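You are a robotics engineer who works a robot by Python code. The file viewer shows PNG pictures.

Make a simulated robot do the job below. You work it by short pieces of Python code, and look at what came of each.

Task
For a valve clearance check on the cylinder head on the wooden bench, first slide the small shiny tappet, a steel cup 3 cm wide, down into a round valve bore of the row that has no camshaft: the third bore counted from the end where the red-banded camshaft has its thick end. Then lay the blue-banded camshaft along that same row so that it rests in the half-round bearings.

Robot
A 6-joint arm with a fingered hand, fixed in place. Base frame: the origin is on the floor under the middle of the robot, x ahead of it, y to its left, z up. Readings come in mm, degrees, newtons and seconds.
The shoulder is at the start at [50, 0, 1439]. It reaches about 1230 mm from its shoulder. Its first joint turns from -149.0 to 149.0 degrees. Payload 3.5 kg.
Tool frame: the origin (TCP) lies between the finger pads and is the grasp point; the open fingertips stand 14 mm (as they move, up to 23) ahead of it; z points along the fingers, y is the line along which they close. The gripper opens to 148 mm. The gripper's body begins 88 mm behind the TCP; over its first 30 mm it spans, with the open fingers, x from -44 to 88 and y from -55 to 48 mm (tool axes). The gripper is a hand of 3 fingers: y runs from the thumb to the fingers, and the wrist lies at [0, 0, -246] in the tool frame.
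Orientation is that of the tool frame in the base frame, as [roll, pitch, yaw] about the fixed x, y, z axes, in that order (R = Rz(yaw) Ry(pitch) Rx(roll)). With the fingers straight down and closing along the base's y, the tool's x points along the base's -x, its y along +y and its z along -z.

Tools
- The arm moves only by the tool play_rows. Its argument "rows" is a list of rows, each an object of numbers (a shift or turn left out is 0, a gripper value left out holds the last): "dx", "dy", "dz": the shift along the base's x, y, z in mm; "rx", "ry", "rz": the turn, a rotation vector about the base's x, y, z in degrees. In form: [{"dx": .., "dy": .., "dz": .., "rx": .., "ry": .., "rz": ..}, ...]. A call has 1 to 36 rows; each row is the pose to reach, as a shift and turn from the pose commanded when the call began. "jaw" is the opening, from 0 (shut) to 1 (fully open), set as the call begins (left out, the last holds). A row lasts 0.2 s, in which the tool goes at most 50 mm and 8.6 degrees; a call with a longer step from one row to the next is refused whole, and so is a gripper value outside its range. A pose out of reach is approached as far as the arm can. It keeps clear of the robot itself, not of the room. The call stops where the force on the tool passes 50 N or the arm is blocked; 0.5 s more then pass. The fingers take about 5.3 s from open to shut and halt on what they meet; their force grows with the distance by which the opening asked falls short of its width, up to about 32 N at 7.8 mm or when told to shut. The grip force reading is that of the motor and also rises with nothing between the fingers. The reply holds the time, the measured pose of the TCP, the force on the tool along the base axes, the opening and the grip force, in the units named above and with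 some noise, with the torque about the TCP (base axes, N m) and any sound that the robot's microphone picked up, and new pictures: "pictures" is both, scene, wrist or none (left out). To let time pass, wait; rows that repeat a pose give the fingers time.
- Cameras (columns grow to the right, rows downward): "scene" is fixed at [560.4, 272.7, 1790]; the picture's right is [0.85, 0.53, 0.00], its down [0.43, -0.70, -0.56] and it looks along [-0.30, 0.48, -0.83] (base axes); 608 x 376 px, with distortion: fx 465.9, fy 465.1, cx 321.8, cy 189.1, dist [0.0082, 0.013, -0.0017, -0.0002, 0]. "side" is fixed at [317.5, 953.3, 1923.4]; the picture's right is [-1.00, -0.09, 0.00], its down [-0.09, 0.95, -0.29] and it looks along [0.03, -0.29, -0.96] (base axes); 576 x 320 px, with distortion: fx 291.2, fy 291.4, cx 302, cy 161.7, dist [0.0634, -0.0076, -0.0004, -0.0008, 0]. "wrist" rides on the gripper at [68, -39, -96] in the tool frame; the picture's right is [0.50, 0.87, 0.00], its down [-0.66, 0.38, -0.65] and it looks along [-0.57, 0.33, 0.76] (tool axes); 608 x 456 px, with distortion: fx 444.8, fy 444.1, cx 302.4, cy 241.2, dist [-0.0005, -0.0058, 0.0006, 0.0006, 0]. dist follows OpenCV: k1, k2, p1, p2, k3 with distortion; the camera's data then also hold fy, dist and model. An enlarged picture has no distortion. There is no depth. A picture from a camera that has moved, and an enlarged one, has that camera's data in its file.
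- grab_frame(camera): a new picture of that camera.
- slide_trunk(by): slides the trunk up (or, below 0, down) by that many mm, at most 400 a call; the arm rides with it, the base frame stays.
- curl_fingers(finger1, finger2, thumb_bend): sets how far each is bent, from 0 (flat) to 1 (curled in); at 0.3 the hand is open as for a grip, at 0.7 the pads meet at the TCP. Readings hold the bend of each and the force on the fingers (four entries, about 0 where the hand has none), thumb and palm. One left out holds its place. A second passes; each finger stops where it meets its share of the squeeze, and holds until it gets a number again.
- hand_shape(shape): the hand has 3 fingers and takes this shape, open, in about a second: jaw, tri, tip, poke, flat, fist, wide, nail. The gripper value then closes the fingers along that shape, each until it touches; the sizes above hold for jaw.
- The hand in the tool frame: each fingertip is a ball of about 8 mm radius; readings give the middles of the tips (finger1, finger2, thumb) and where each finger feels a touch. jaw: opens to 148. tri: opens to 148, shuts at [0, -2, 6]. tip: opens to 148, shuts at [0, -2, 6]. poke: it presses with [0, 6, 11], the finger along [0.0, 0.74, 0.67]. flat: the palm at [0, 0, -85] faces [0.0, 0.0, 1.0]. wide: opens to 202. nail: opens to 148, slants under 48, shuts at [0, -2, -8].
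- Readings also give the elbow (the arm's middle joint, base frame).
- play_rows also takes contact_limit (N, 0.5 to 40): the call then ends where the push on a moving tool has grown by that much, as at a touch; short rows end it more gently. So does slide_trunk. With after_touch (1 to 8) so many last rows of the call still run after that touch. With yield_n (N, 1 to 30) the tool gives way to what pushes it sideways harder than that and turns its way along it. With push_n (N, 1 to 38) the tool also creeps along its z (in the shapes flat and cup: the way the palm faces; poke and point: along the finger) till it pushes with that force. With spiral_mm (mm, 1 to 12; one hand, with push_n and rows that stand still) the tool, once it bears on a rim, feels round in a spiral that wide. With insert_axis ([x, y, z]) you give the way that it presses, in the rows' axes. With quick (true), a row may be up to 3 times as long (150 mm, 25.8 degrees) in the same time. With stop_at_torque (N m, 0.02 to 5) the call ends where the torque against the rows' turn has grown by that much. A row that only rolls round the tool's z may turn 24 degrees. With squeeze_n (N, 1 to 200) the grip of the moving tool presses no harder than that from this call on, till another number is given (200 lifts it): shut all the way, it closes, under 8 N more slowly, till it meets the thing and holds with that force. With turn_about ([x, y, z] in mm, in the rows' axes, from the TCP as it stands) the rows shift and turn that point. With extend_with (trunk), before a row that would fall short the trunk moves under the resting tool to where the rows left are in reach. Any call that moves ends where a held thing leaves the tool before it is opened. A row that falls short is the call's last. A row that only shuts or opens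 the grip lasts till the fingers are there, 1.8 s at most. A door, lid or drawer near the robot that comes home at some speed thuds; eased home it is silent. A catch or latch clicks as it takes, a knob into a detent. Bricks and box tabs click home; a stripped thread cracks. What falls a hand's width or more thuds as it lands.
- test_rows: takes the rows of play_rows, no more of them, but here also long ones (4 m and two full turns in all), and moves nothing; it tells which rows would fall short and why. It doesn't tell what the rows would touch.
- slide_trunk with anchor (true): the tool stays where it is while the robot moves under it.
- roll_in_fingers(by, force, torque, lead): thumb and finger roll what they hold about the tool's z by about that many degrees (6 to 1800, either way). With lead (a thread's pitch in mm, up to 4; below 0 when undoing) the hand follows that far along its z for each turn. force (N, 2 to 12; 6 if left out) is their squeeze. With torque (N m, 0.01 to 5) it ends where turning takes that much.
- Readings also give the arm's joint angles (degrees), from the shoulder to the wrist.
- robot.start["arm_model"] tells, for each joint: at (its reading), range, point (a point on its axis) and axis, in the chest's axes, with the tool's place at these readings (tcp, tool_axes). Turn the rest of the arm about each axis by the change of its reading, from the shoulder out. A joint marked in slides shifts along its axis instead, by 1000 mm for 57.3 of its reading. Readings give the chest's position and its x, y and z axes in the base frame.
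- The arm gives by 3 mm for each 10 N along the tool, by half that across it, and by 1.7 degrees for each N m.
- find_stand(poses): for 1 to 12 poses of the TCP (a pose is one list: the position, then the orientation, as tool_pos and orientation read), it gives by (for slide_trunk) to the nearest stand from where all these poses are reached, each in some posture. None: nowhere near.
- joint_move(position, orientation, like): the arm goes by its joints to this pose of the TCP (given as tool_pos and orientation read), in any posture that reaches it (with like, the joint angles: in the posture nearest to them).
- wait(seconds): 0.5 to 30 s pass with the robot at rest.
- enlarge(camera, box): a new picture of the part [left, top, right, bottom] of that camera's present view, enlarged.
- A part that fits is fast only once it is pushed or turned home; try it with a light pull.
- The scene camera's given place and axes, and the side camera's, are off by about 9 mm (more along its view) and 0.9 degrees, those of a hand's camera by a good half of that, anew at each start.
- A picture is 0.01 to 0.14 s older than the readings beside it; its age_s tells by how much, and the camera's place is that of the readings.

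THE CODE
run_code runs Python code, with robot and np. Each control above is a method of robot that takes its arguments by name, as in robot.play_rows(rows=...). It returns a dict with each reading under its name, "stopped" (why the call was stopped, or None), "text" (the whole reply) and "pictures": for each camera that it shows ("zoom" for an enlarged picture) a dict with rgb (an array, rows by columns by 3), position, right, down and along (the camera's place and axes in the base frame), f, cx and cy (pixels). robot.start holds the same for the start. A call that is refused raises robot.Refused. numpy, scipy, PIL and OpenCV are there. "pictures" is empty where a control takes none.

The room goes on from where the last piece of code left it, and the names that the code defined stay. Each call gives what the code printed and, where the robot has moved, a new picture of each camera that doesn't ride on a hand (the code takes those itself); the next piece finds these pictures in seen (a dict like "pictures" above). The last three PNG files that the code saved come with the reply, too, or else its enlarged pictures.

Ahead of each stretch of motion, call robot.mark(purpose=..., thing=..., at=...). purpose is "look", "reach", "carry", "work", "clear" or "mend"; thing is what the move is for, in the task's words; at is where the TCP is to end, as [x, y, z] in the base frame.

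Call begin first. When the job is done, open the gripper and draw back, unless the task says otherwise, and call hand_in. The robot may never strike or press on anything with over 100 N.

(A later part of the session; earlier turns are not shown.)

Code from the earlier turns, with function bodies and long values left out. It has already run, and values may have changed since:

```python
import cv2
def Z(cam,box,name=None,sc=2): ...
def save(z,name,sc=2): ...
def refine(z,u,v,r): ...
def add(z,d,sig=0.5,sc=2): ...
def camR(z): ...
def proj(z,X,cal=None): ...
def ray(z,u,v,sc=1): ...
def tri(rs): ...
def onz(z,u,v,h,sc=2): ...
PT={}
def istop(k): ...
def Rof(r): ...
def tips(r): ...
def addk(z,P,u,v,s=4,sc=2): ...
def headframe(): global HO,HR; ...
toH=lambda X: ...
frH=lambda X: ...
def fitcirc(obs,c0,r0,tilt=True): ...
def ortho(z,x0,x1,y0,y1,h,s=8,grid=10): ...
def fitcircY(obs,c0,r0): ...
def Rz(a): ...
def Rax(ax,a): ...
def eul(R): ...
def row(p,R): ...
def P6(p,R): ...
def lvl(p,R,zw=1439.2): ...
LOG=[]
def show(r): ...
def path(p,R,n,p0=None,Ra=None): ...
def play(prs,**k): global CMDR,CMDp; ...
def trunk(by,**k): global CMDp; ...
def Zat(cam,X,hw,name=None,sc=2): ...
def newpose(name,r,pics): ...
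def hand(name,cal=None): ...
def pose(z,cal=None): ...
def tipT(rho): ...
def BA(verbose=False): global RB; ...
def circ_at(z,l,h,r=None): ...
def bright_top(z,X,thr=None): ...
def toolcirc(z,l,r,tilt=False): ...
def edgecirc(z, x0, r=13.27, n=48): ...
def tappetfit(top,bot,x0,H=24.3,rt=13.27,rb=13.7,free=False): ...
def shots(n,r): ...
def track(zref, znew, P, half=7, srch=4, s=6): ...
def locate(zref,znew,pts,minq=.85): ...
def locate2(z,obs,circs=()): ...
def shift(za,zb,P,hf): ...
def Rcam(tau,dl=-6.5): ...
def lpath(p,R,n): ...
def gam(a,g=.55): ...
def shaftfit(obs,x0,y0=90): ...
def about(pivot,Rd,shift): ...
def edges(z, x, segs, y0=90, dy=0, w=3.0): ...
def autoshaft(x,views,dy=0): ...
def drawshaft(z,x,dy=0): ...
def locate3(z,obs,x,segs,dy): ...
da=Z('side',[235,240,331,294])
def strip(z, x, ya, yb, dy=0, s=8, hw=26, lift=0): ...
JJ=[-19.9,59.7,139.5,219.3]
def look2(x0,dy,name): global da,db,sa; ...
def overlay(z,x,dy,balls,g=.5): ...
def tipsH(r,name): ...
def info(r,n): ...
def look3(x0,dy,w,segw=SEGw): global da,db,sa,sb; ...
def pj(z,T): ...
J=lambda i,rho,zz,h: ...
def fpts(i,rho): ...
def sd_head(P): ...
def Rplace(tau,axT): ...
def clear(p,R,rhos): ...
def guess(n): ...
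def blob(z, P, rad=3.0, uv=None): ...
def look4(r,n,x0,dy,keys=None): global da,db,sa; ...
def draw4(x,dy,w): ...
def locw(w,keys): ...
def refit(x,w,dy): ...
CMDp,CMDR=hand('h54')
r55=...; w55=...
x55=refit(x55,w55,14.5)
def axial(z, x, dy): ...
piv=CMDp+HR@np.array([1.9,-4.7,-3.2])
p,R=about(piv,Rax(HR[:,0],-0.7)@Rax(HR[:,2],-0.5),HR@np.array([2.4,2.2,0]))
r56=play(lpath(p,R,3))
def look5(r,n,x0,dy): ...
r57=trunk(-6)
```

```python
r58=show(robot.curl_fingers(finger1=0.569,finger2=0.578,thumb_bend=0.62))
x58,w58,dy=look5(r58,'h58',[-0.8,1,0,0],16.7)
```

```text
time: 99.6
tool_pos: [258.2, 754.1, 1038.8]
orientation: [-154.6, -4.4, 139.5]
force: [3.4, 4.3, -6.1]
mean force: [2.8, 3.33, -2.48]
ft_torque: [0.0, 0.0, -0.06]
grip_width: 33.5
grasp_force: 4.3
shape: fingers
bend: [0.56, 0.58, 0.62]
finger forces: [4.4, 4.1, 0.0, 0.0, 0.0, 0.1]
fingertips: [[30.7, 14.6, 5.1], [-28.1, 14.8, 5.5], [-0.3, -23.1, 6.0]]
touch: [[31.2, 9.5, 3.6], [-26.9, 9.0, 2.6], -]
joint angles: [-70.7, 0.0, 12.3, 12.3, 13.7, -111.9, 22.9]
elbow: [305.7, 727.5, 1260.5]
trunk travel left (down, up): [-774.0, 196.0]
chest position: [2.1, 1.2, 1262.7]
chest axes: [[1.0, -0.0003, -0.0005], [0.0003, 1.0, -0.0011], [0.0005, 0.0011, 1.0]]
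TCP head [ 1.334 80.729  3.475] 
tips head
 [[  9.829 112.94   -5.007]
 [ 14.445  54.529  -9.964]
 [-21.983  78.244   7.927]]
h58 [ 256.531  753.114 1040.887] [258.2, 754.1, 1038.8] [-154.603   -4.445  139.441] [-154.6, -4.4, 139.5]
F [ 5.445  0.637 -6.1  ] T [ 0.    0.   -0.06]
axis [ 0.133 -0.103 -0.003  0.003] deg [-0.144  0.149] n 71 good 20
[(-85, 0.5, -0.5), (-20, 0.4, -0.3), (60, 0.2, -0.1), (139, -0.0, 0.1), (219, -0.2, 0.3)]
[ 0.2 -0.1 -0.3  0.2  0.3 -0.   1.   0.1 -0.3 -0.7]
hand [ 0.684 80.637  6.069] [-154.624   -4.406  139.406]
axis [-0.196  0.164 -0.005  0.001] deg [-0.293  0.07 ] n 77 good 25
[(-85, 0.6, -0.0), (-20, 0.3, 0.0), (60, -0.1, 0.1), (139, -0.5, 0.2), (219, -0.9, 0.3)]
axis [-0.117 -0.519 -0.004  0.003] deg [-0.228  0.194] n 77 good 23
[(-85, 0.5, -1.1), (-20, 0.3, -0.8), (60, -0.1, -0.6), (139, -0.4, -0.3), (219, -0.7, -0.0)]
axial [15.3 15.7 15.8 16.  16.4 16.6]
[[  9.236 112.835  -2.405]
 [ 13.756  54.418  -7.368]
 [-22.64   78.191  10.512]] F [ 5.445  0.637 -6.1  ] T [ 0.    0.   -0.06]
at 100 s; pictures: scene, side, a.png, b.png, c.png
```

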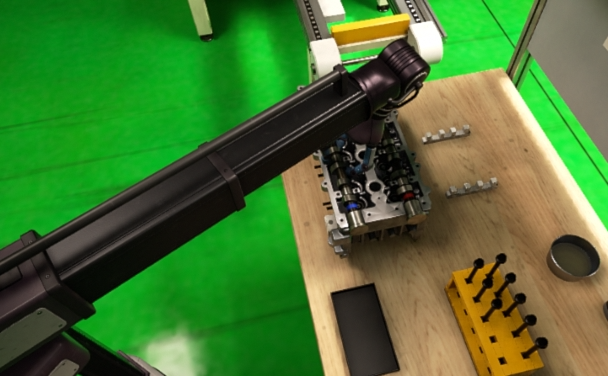

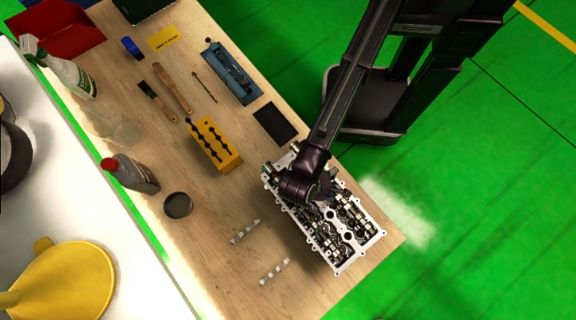

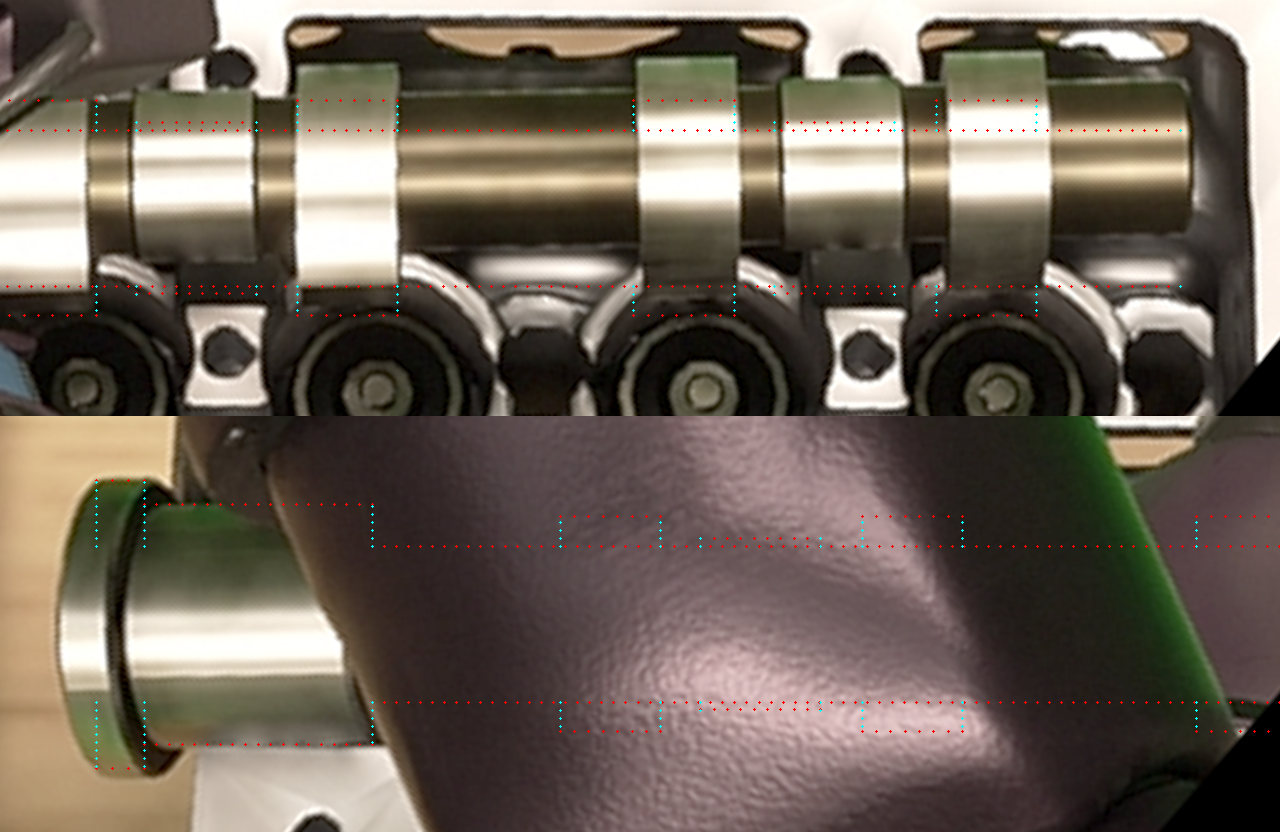

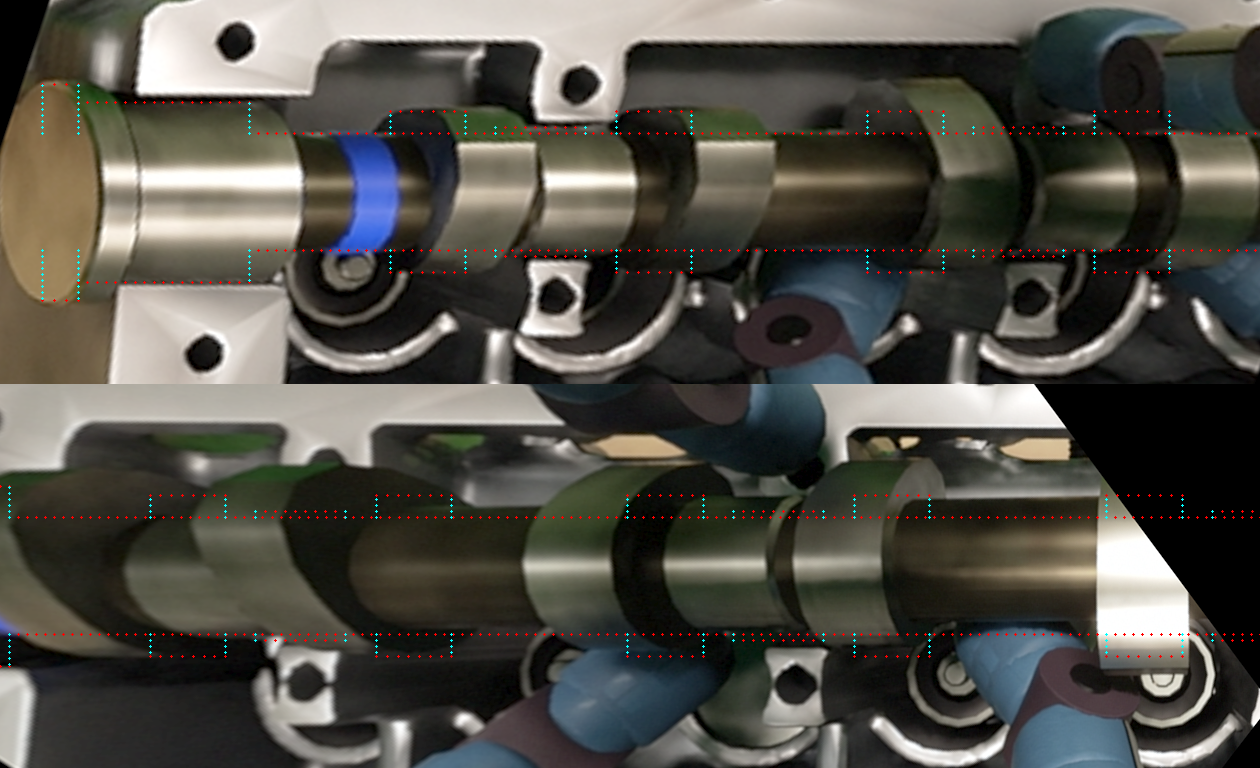

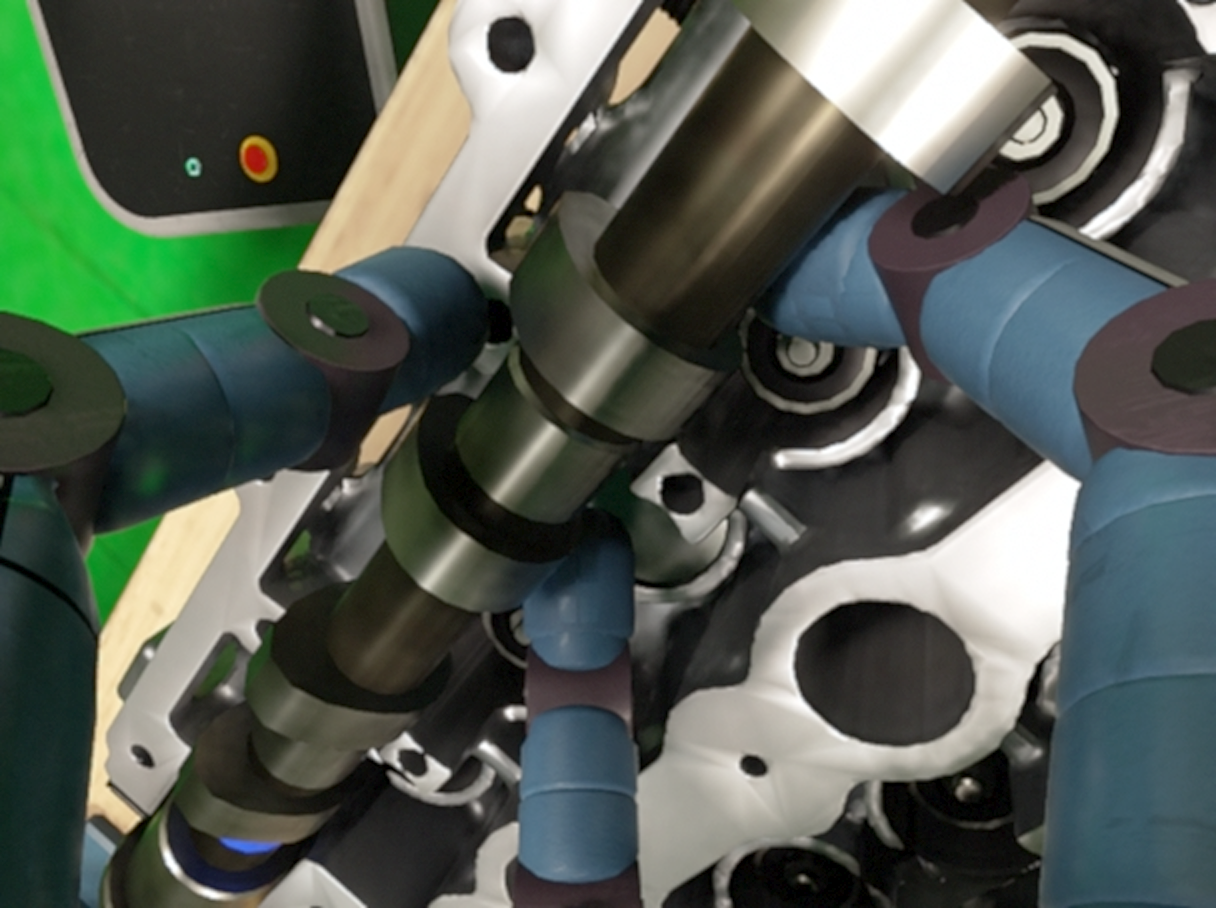

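```python
x58=refit([-2,3.5,-0.016,0.028],w58,16.3); print(axial(da,x58,16.3))
p,R=hand('h58')
for d in (0,7,8.5,10,12): print(d,'\n   ',clear(p+HR[:,0]*d,R,(33.8,31.8,37.6)))
```

```text
axis [-1.585  7.227 -0.012  0.047] deg [-0.692  2.709] n 78 good 37
[(-85, 0.3, -0.3), (-20, -0.5, 2.8), (60, -1.4, 6.6), (139, -2.4, 10.3), (219, -3.3, 14.1)]
axial [16.2 16.5 16.4 16.  16.1 16. ]
16.125
0 
    B[ 10.9 111.7  -4.6] spine 11.2 floor 8.4
    A[14.4 55.1 -8.5] spine 4.1 pillar 12.0 floor 4.5
    T[-35.8  77.   16.5] outer 8.5
7 
    B[ 17.9 111.7  -4.6] spine 6.2 floor 8.4
    A[21.4 55.1 -8.5] spine -1.2 pillar 12.0 floor 4.5
    T[-28.8  77.   16.5] outer 8.5
8.5 
    B[ 19.4 111.7  -4.6] spine 5.1 floor 8.4
    A[22.9 55.1 -8.5] spine -2.4 pillar 12.0 floor 4.5
    T[-27.3  77.   16.5] outer 8.5
10 
    B[ 20.9 111.7  -4.6] spine 4.0 floor 8.4
    A[24.4 55.1 -8.5] spine -3.6 pillar 12.0 floor 4.5
    T[-25.8  77.   16.5] outer 8.5
12 
    B[ 22.9 111.7  -4.6] spine 2.7 floor 8.4
    A[26.4 55.1 -8.5] spine -4.9 floor 4.5
    T[-23.8  77.   16.5] outer 8.5
at 100 s; pictures: none, as the robot has not moved
```

```python
robot.mark(purpose='clear',thing='blue-banded camshaft',at=[float(v) for v in frH([5,81,130])])
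r59=show(robot.curl_fingers(finger1=0.535,finger2=0.548,thumb_bend=0.53))
if r59['bend'][2]<0.56 and max(r59['finger forces'])<8:
    r60=play(lpath(CMDp+HR[:,0]*5,CMDR,4))
x60,w60,dy=look5(LOG[-1],'h60',[-0.2,-1,0,0],16.3)
```

```text
time: 101.0
tool_pos: [257.7, 752.6, 1037.7]
orientation: [-154.7, -4.2, 138.9]
force: [2.9, 3.9, -0.1]
mean force: [4.21, 2.32, -1.43]
ft_torque: [-0.03, -0.05, -0.36]
grip_width: 51.1
grasp_force: 5.4
shape: fingers
bend: [0.53, 0.56, 0.53]
finger forces: [7.7, 2.8, 0.0, 0.0, 0.0, 0.1]
fingertips: [[35.7, 16.5, 7.0], [-29.5, 15.9, 6.0], [-0.4, -39.0, 6.4]]
touch: [[53.0, 18.5, -8.2], [-44.9, 33.0, -17.7], -]
joint angles: [-70.6, 0.0, 12.3, 12.3, 13.8, -111.8, 23.5]
elbow: [303.7, 728.6, 1258.3]
trunk travel left (down, up): [-774.0, 196.0]
chest position: [0.4, 0.0, 1258.9]
chest axes: [[1.0, -0.0002, -0.0004], [0.0002, 1.0, -0.0007], [0.0004, 0.0007, 1.0]]
TCP head [-0.08  80.021  2.375] 
tips head
 [[  9.324 117.333  -8.355]
 [ 13.648  52.367 -11.972]
 [-37.904  76.238  13.197]]
time: 102.3
tool_pos: [257.2, 753.1, 1037.9]
orientation: [-154.7, -3.7, 138.4]
force: [-0.8, 1.8, 0.3]
ft_torque: [-0.01, -0.11, -0.28]
grip_width: 51.8
grasp_force: 5.8
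shape: fingers
bend: [0.53, 0.57, 0.53]
finger forces: [5.1, 6.1, 0.0, 0.1, 0.0, 0.0]
fingertips: [[35.5, 16.8, 6.1], [-26.7, 17.2, 5.1], [-0.4, -39.0, 6.4]]
touch: [[37.2, 12.3, 3.3], [-43.9, 35.4, -16.7], -]
joint angles: [-70.7, 0.0, 12.3, 12.3, 13.5, -112.0, 24.1]
elbow: [302.0, 723.9, 1261.8]
joints allow a turn about the tool's z of: [140.0, -190.0]
trunk travel left (down, up): [-774.0, 196.0]
chest position: [0.2, 1.2, 1258.6]
chest axes: [[1.0, 0.0002, 0.0], [-0.0002, 1.0, -0.0005], [0.0, 0.0005, 1.0]]
stopped in row 3: the held thing left the tool; the commanded pose is now the measured one
TCP head [-0.08  80.728  2.575] 
tips head
 [[ 10.324 117.658  -7.802]
 [ 14.806  55.697 -11.085]
 [-37.941  77.37   13.407]]
h60 [ 256.07   753.266 1039.21 ] [257.2, 753.1, 1037.9] [-154.615   -3.758  138.463] [-154.7, -3.7, 138.4]
F [0.707 1.839 0.3  ] T [-0.085 -0.071 -0.28 ]
axis [-0.294  2.808 -0.003  0.027] deg [-0.198  1.539] n 70 good 30
[(-85, 0.3, -1.5), (-20, 0.0, 0.3), (60, -0.2, 2.4), (139, -0.5, 4.6), (219, -0.8, 6.7)]
[ 0.2 -0.1 -0.2  0.1  0.5  0.1  0.2  0.1 -0.2 -0.5]
hand [ 0.194 80.695  3.545] [-154.676   -3.716  138.381]
axis [ 0.22   4.344 -0.001  0.038] deg [-0.079  2.193] n 76 good 34
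[(-85, 0.4, -1.7), (-20, 0.3, 0.8), (60, 0.2, 3.8), (139, 0.1, 6.8), (219, 0.0, 9.9)]
axis [0.366 3.043 0.    0.03 ] deg [0.017 1.727] n 76 good 24
[(-85, 0.3, -1.7), (-20, 0.3, 0.2), (60, 0.4, 2.6), (139, 0.4, 5.0), (219, 0.4, 7.4)]
axial [16.4 17.  17.  17.8 16.2 15.4]
[[ 10.604 117.624  -6.828]
 [ 15.066  55.663 -10.127]
 [-37.664  77.345  14.392]] F [0.707 1.839 0.3  ] T [-0.085 -0.071 -0.28 ]
at 102 s; pictures: scene, side, a.png, b.png, c.png
```

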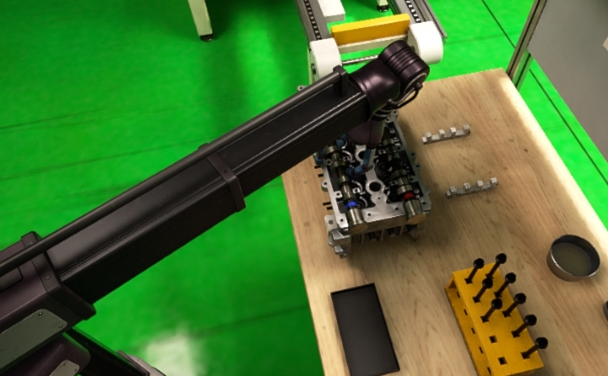

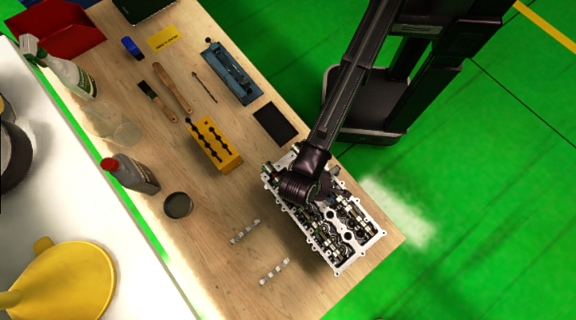

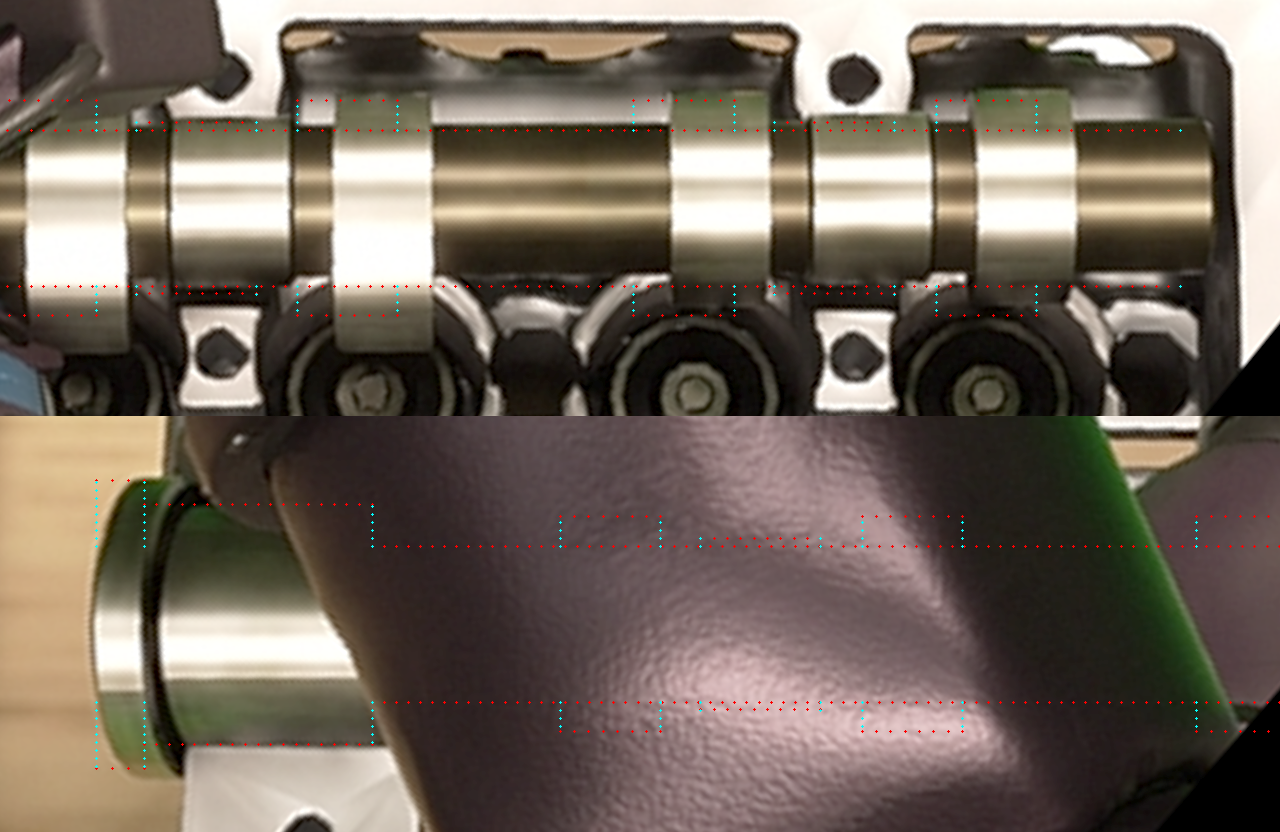

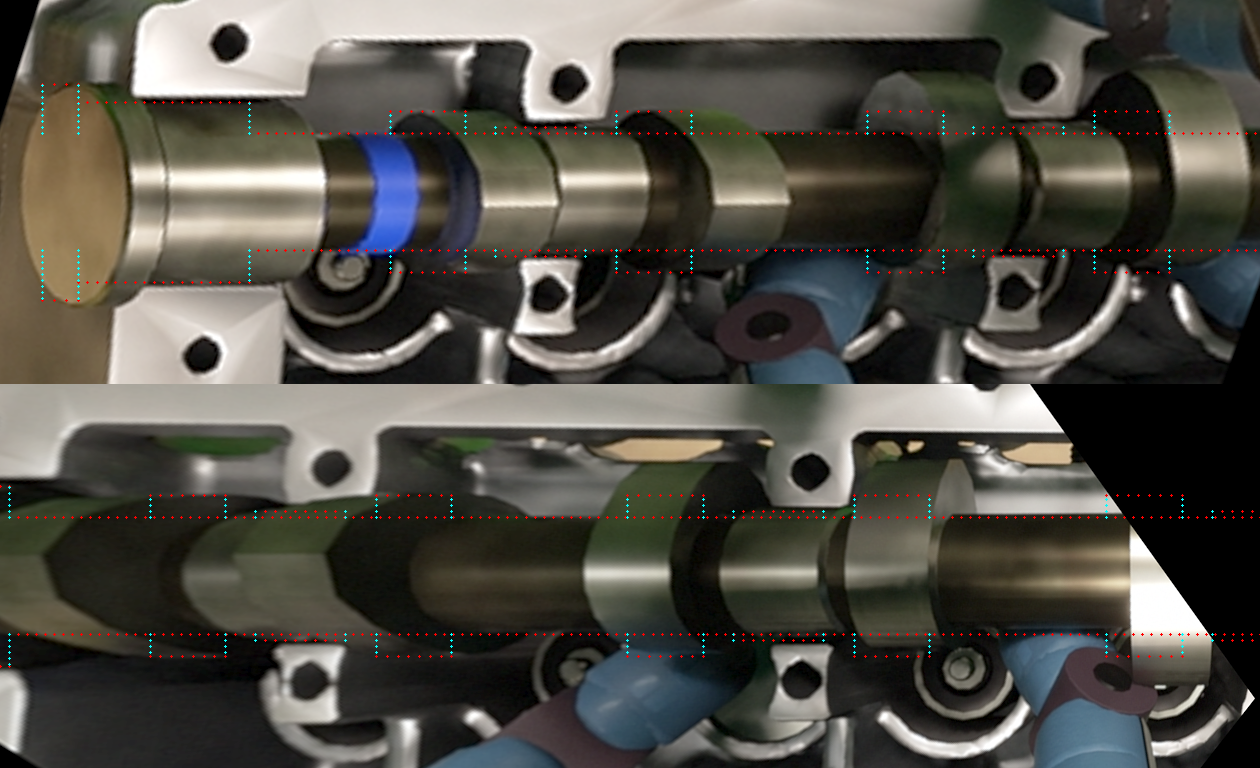

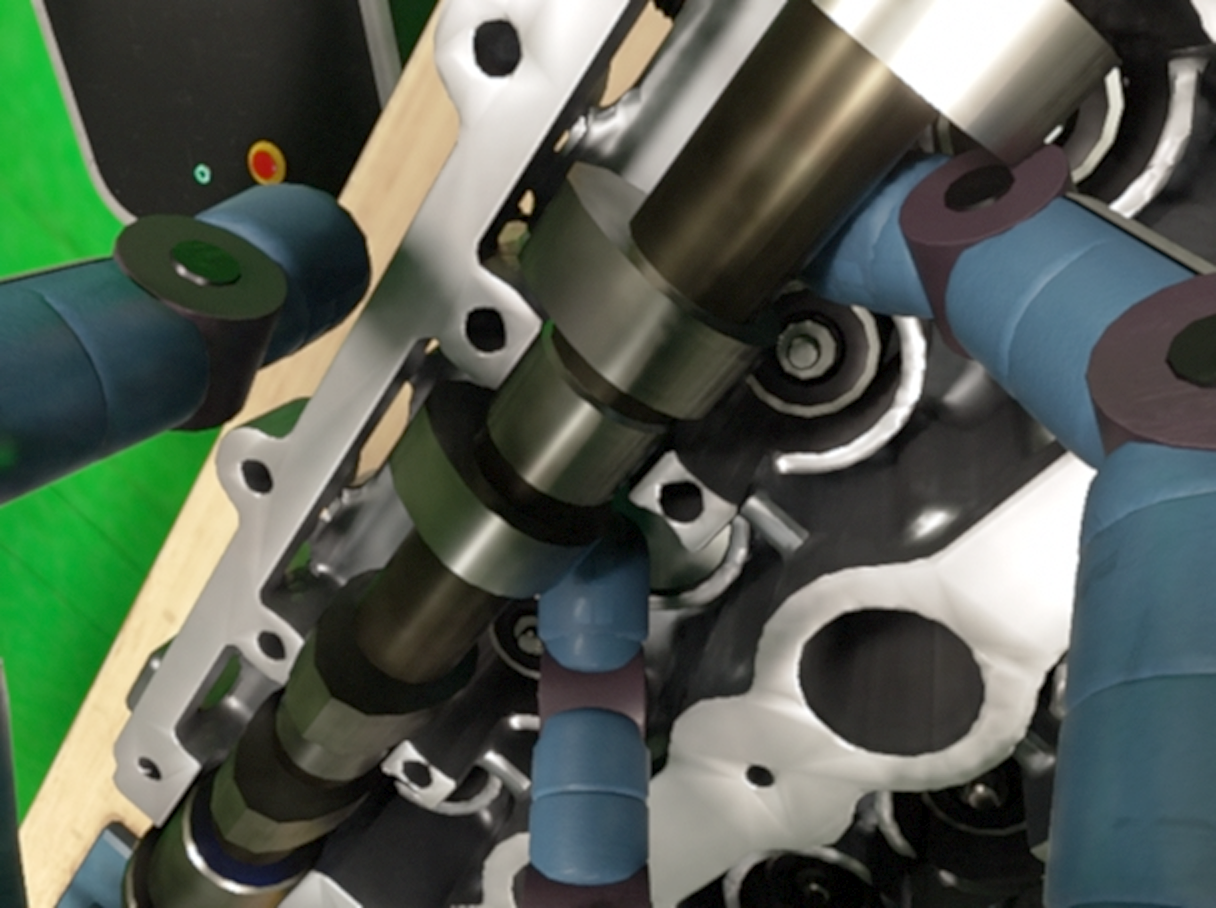

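```python
x60=refit([-0.8,0.5,-0.006,0.012],w60,20.9); print(axial(da,x60,20.9))
CMDp,CMDR=hand('h60')
print('touch head',toH(CMDp+np.array(r60['touch'][:2],float)@CMDR.T))
p,R=about(frH([16,50,-10]),Rax(HR[:,2],-2.0),HR@np.array([2.3,-3.8,0]))
prs=lpath(p,R,4); t=robot.test_rows(rows=[row(p,R) for p,R in prs]); print(t['text'])
if 'every row' in t['text']:
    r61=play(prs)
    x61,w61,dy=look5(r61,'h61',[-0.2,-1,0,0],19.8)
```

```text
axis [ 0.267  5.522 -0.001  0.046] deg [-0.046  2.629] n 77 good 42
[(-85, 0.4, -1.5), (-20, 0.3, 1.4), (60, 0.3, 5.1), (139, 0.2, 8.7), (219, 0.1, 12.4)]
axial [21.8 21.8 21.6 21.1 21.  20.8]
21.375
touch head [[  7.656 118.86   -2.271]
 [ 41.857  39.282   0.653]]
every row is in reach
fingertips at the last pose, as now bent (base frame): [[243.0, 787.0, 1029.0], [290.0, 744.0, 1026.0], [236.0, 725.0, 1051.0]]
time: 103.0
tool_pos: [258.8, 751.4, 1037.4]
orientation: [-154.6, -3.6, 138.1]
force: [1.8, -1.3, 0.0]
ft_torque: [-0.05, -0.08, -0.1]
grip_width: 56.0
grasp_force: 2.0
shape: fingers
bend: [0.51, 0.54, 0.53]
finger forces: [2.1, 1.0, 0.0, 0.0, 0.1, 0.0]
fingertips: [[40.7, 18.8, 2.4], [-34.1, 15.8, 5.2], [-0.4, -39.0, 6.4]]
touch: [[40.4, 12.7, 2.5], [-48.1, 34.1, -16.8], -]
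joint angles: [-70.6, 0.0, 12.3, 12.3, 13.5, -112.1, 24.2]
elbow: [308.2, 726.2, 1258.6]
joints allow a turn about the tool's z of: [140.0, -190.0]
trunk travel left (down, up): [-774.0, 196.0]
chest position: [0.4, 0.8, 1258.6]
chest axes: [[1.0, -0.0001, -0.0001], [0.0001, 1.0, -0.0002], [0.0001, 0.0002, 1.0]]
stopped in row 2: the held thing left the tool; the commanded pose is now the measured one
TCP head [-0.15  78.395  2.075] 
tips head
 [[ 13.542 120.462  -5.581]
 [ 13.681  45.785 -11.518]
 [-38.01   75.25   12.975]]
h61 [ 258.651  752.637 1038.921] [258.8, 751.4, 1037.4] [-154.561   -3.566  138.304] [-154.6, -3.6, 138.1]
F [ 0.354 -2.192  0.   ] T [-0.092 -0.021 -0.1  ]
axis [0.321 1.976 0.001 0.011] deg [0.085 0.629] n 71 good 33
[(-85, 0.1, 0.3), (-20, 0.2, 1.0), (60, 0.3, 1.9), (139, 0.4, 2.7), (219, 0.5, 3.6)]
[ 0.1 -0.1 -0.2  0.1  0.3 -0.   0.7  0.  -0.2 -0.4]
hand [ 0.568 78.529  3.853] [-154.596   -3.573  138.166]
axis [0.625 2.829 0.003 0.018] deg [0.156 1.034] n 77 good 39
[(-85, 0.2, 0.0), (-20, 0.4, 1.2), (60, 0.6, 2.6), (139, 0.8, 4.1), (219, 1.0, 5.5)]
axis [0.609 2.994 0.004 0.023] deg [0.216 1.326] n 77 good 34
[(-85, 0.0, -0.6), (-20, 0.3, 0.9), (60, 0.6, 2.8), (139, 0.9, 4.6), (219, 1.2, 6.4)]
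axial [21.2 21.2 21.2 20.9 20.8 20.8]
[[ 14.21  120.608  -3.824]
 [ 14.436  45.928  -9.725]
 [-37.289  75.345  14.757]] F [ 0.354 -2.192  0.   ] T [-0.092 -0.021 -0.1  ]
at 103 s; pictures: scene, side, a.png, b.png, c.png
```

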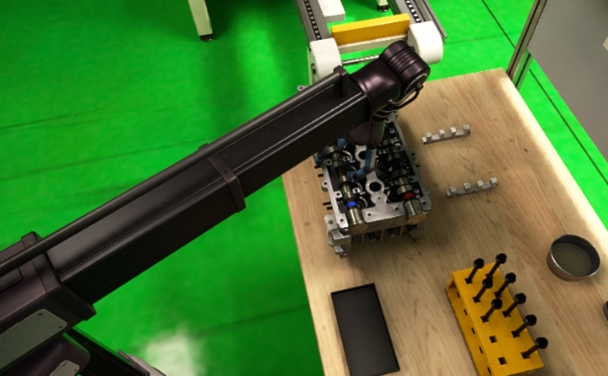

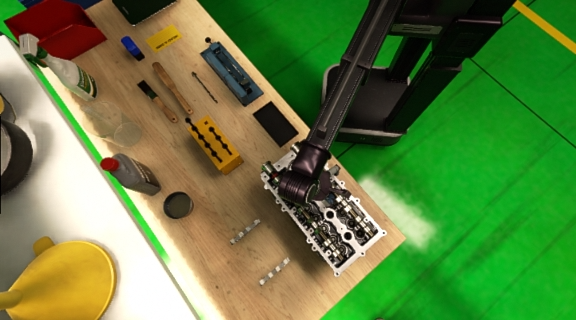

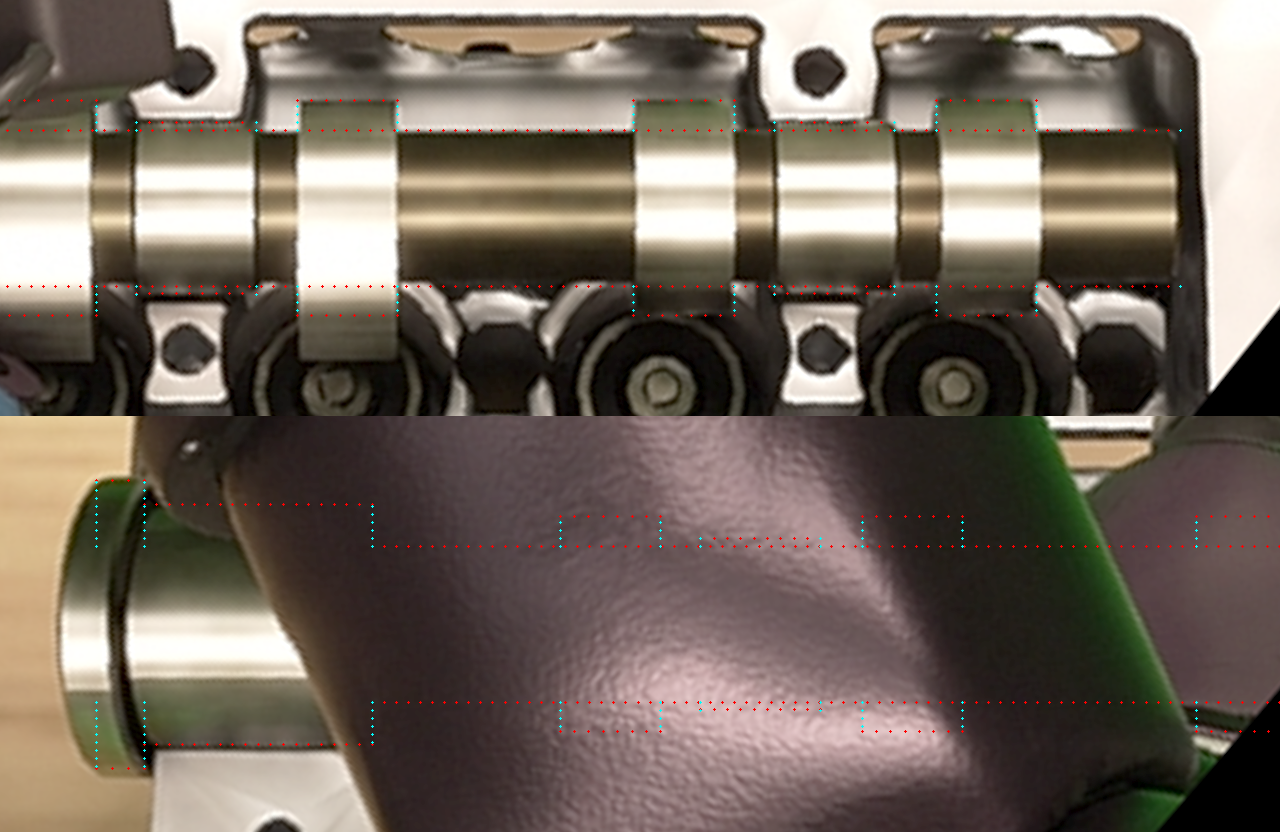

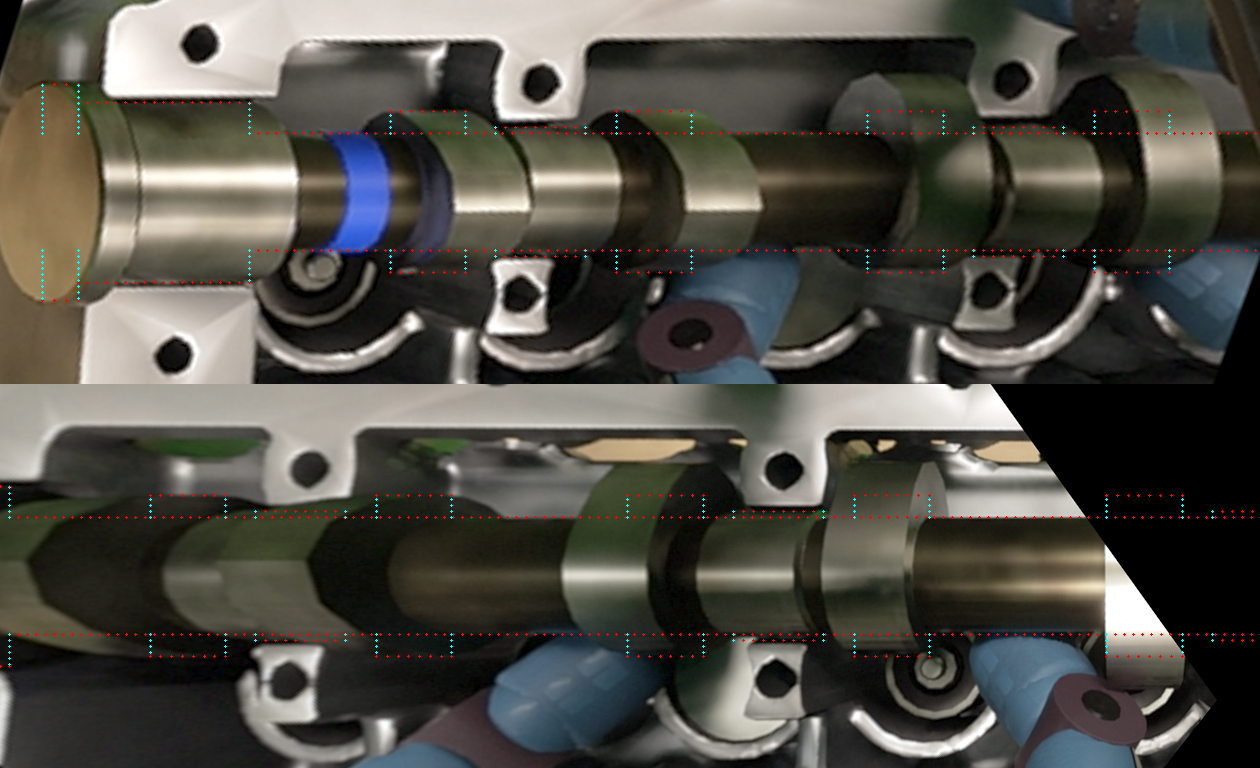

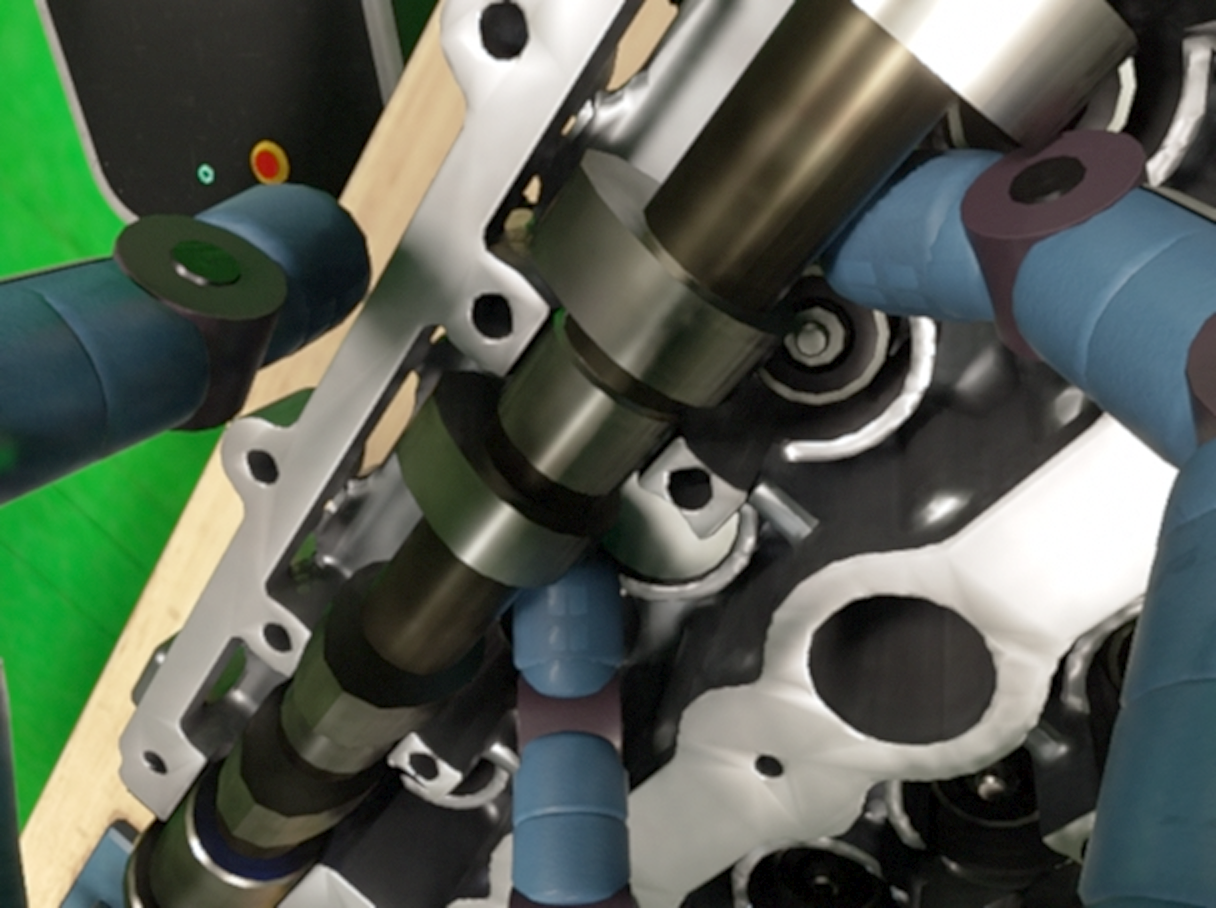

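```python
CMDp,CMDR=hand('h61')
p,R=about(frH([14.5,46,-10]),Rax(HR[:,2],-1.8),HR@np.array([3.5,-2.5,0]))
r62=play(lpath(p,R,3))
x62,w62,dy=look5(r62,'h62',[0,-1,0,0],21)
```

```text
time: 104.2
tool_pos: [262.0, 752.2, 1038.3]
orientation: [-154.7, -3.2, 136.5]
force: [-1.2, -2.2, 3.2]
ft_torque: [-0.07, -0.22, -0.1]
grip_width: 53.7
grasp_force: 1.3
shape: fingers
bend: [0.53, 0.52, 0.53]
finger forces: [0.1, 4.1, 0.0, 0.0, 0.0, 0.0]
fingertips: [[36.7, 17.4, 3.9], [-38.7, 16.3, 4.7], [-0.4, -39.0, 6.4]]
touch: [-, [-52.0, 32.5, -15.0], -]
joint angles: [-70.3, 0.0, 12.3, 12.3, 13.6, -111.7, 25.7]
elbow: [310.2, 727.0, 1259.3]
joints allow a turn about the tool's z of: [140.0, -190.0]
trunk travel left (down, up): [-774.0, 196.0]
chest position: [0.1, -1.3, 1260.0]
chest axes: [[1.0, 0.0002, 0.0003], [-0.0002, 1.0, 0.0001], [-0.0003, -0.0001, 1.0]]
TCP head [ 2.679 76.698  2.975] 
tips head
 [[ 15.757 114.311  -5.921]
 [ 16.403  39.033 -10.383]
 [-35.276  74.691  13.816]]
h62 [ 262.678  752.881 1039.705] [262.0, 752.2, 1038.3] [-154.73    -3.287  136.477] [-154.7, -3.2, 136.5]
F [-2.404 -0.707  3.2  ] T [-0.205 -0.106 -0.1  ]
axis [0.515 2.022 0.004 0.004] deg [0.211 0.257] n 70 good 29
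[(-85, -0.1, 1.3), (-20, 0.2, 1.6), (60, 0.5, 2.0), (139, 0.8, 2.3), (219, 1.1, 2.7)]
[ 0.4 -0.2 -0.5  0.3 -0.5  0.6  1.3  0.1 -0.5 -2.6]
hand [ 3.211 77.864  5.7  ] [-154.756   -3.216  136.23 ]
axis [ 0.359  2.798  0.005 -0.003] deg [ 0.282 -0.152] n 76 good 36
[(-85, -0.4, 3.2), (-20, -0.1, 3.0), (60, 0.3, 2.8), (139, 0.7, 2.6), (219, 1.1, 2.4)]
axis [ 0.367  3.077  0.005 -0.002] deg [ 0.296 -0.115] n 76 good 37
[(-85, -0.4, 3.4), (-20, -0.1, 3.3), (60, 0.3, 3.1), (139, 0.7, 2.9), (219, 1.1, 2.8)]
axial [21.  21.2 21.  20.8 21.  20.8]
[[ 16.477 115.416  -3.172]
 [ 16.769  40.138  -7.656]
 [-34.763  76.034  16.504]] F [-2.404 -0.707  3.2  ] T [-0.205 -0.106 -0.1  ]
at 104 s; pictures: scene, side, a.png, b.png, c.png
```

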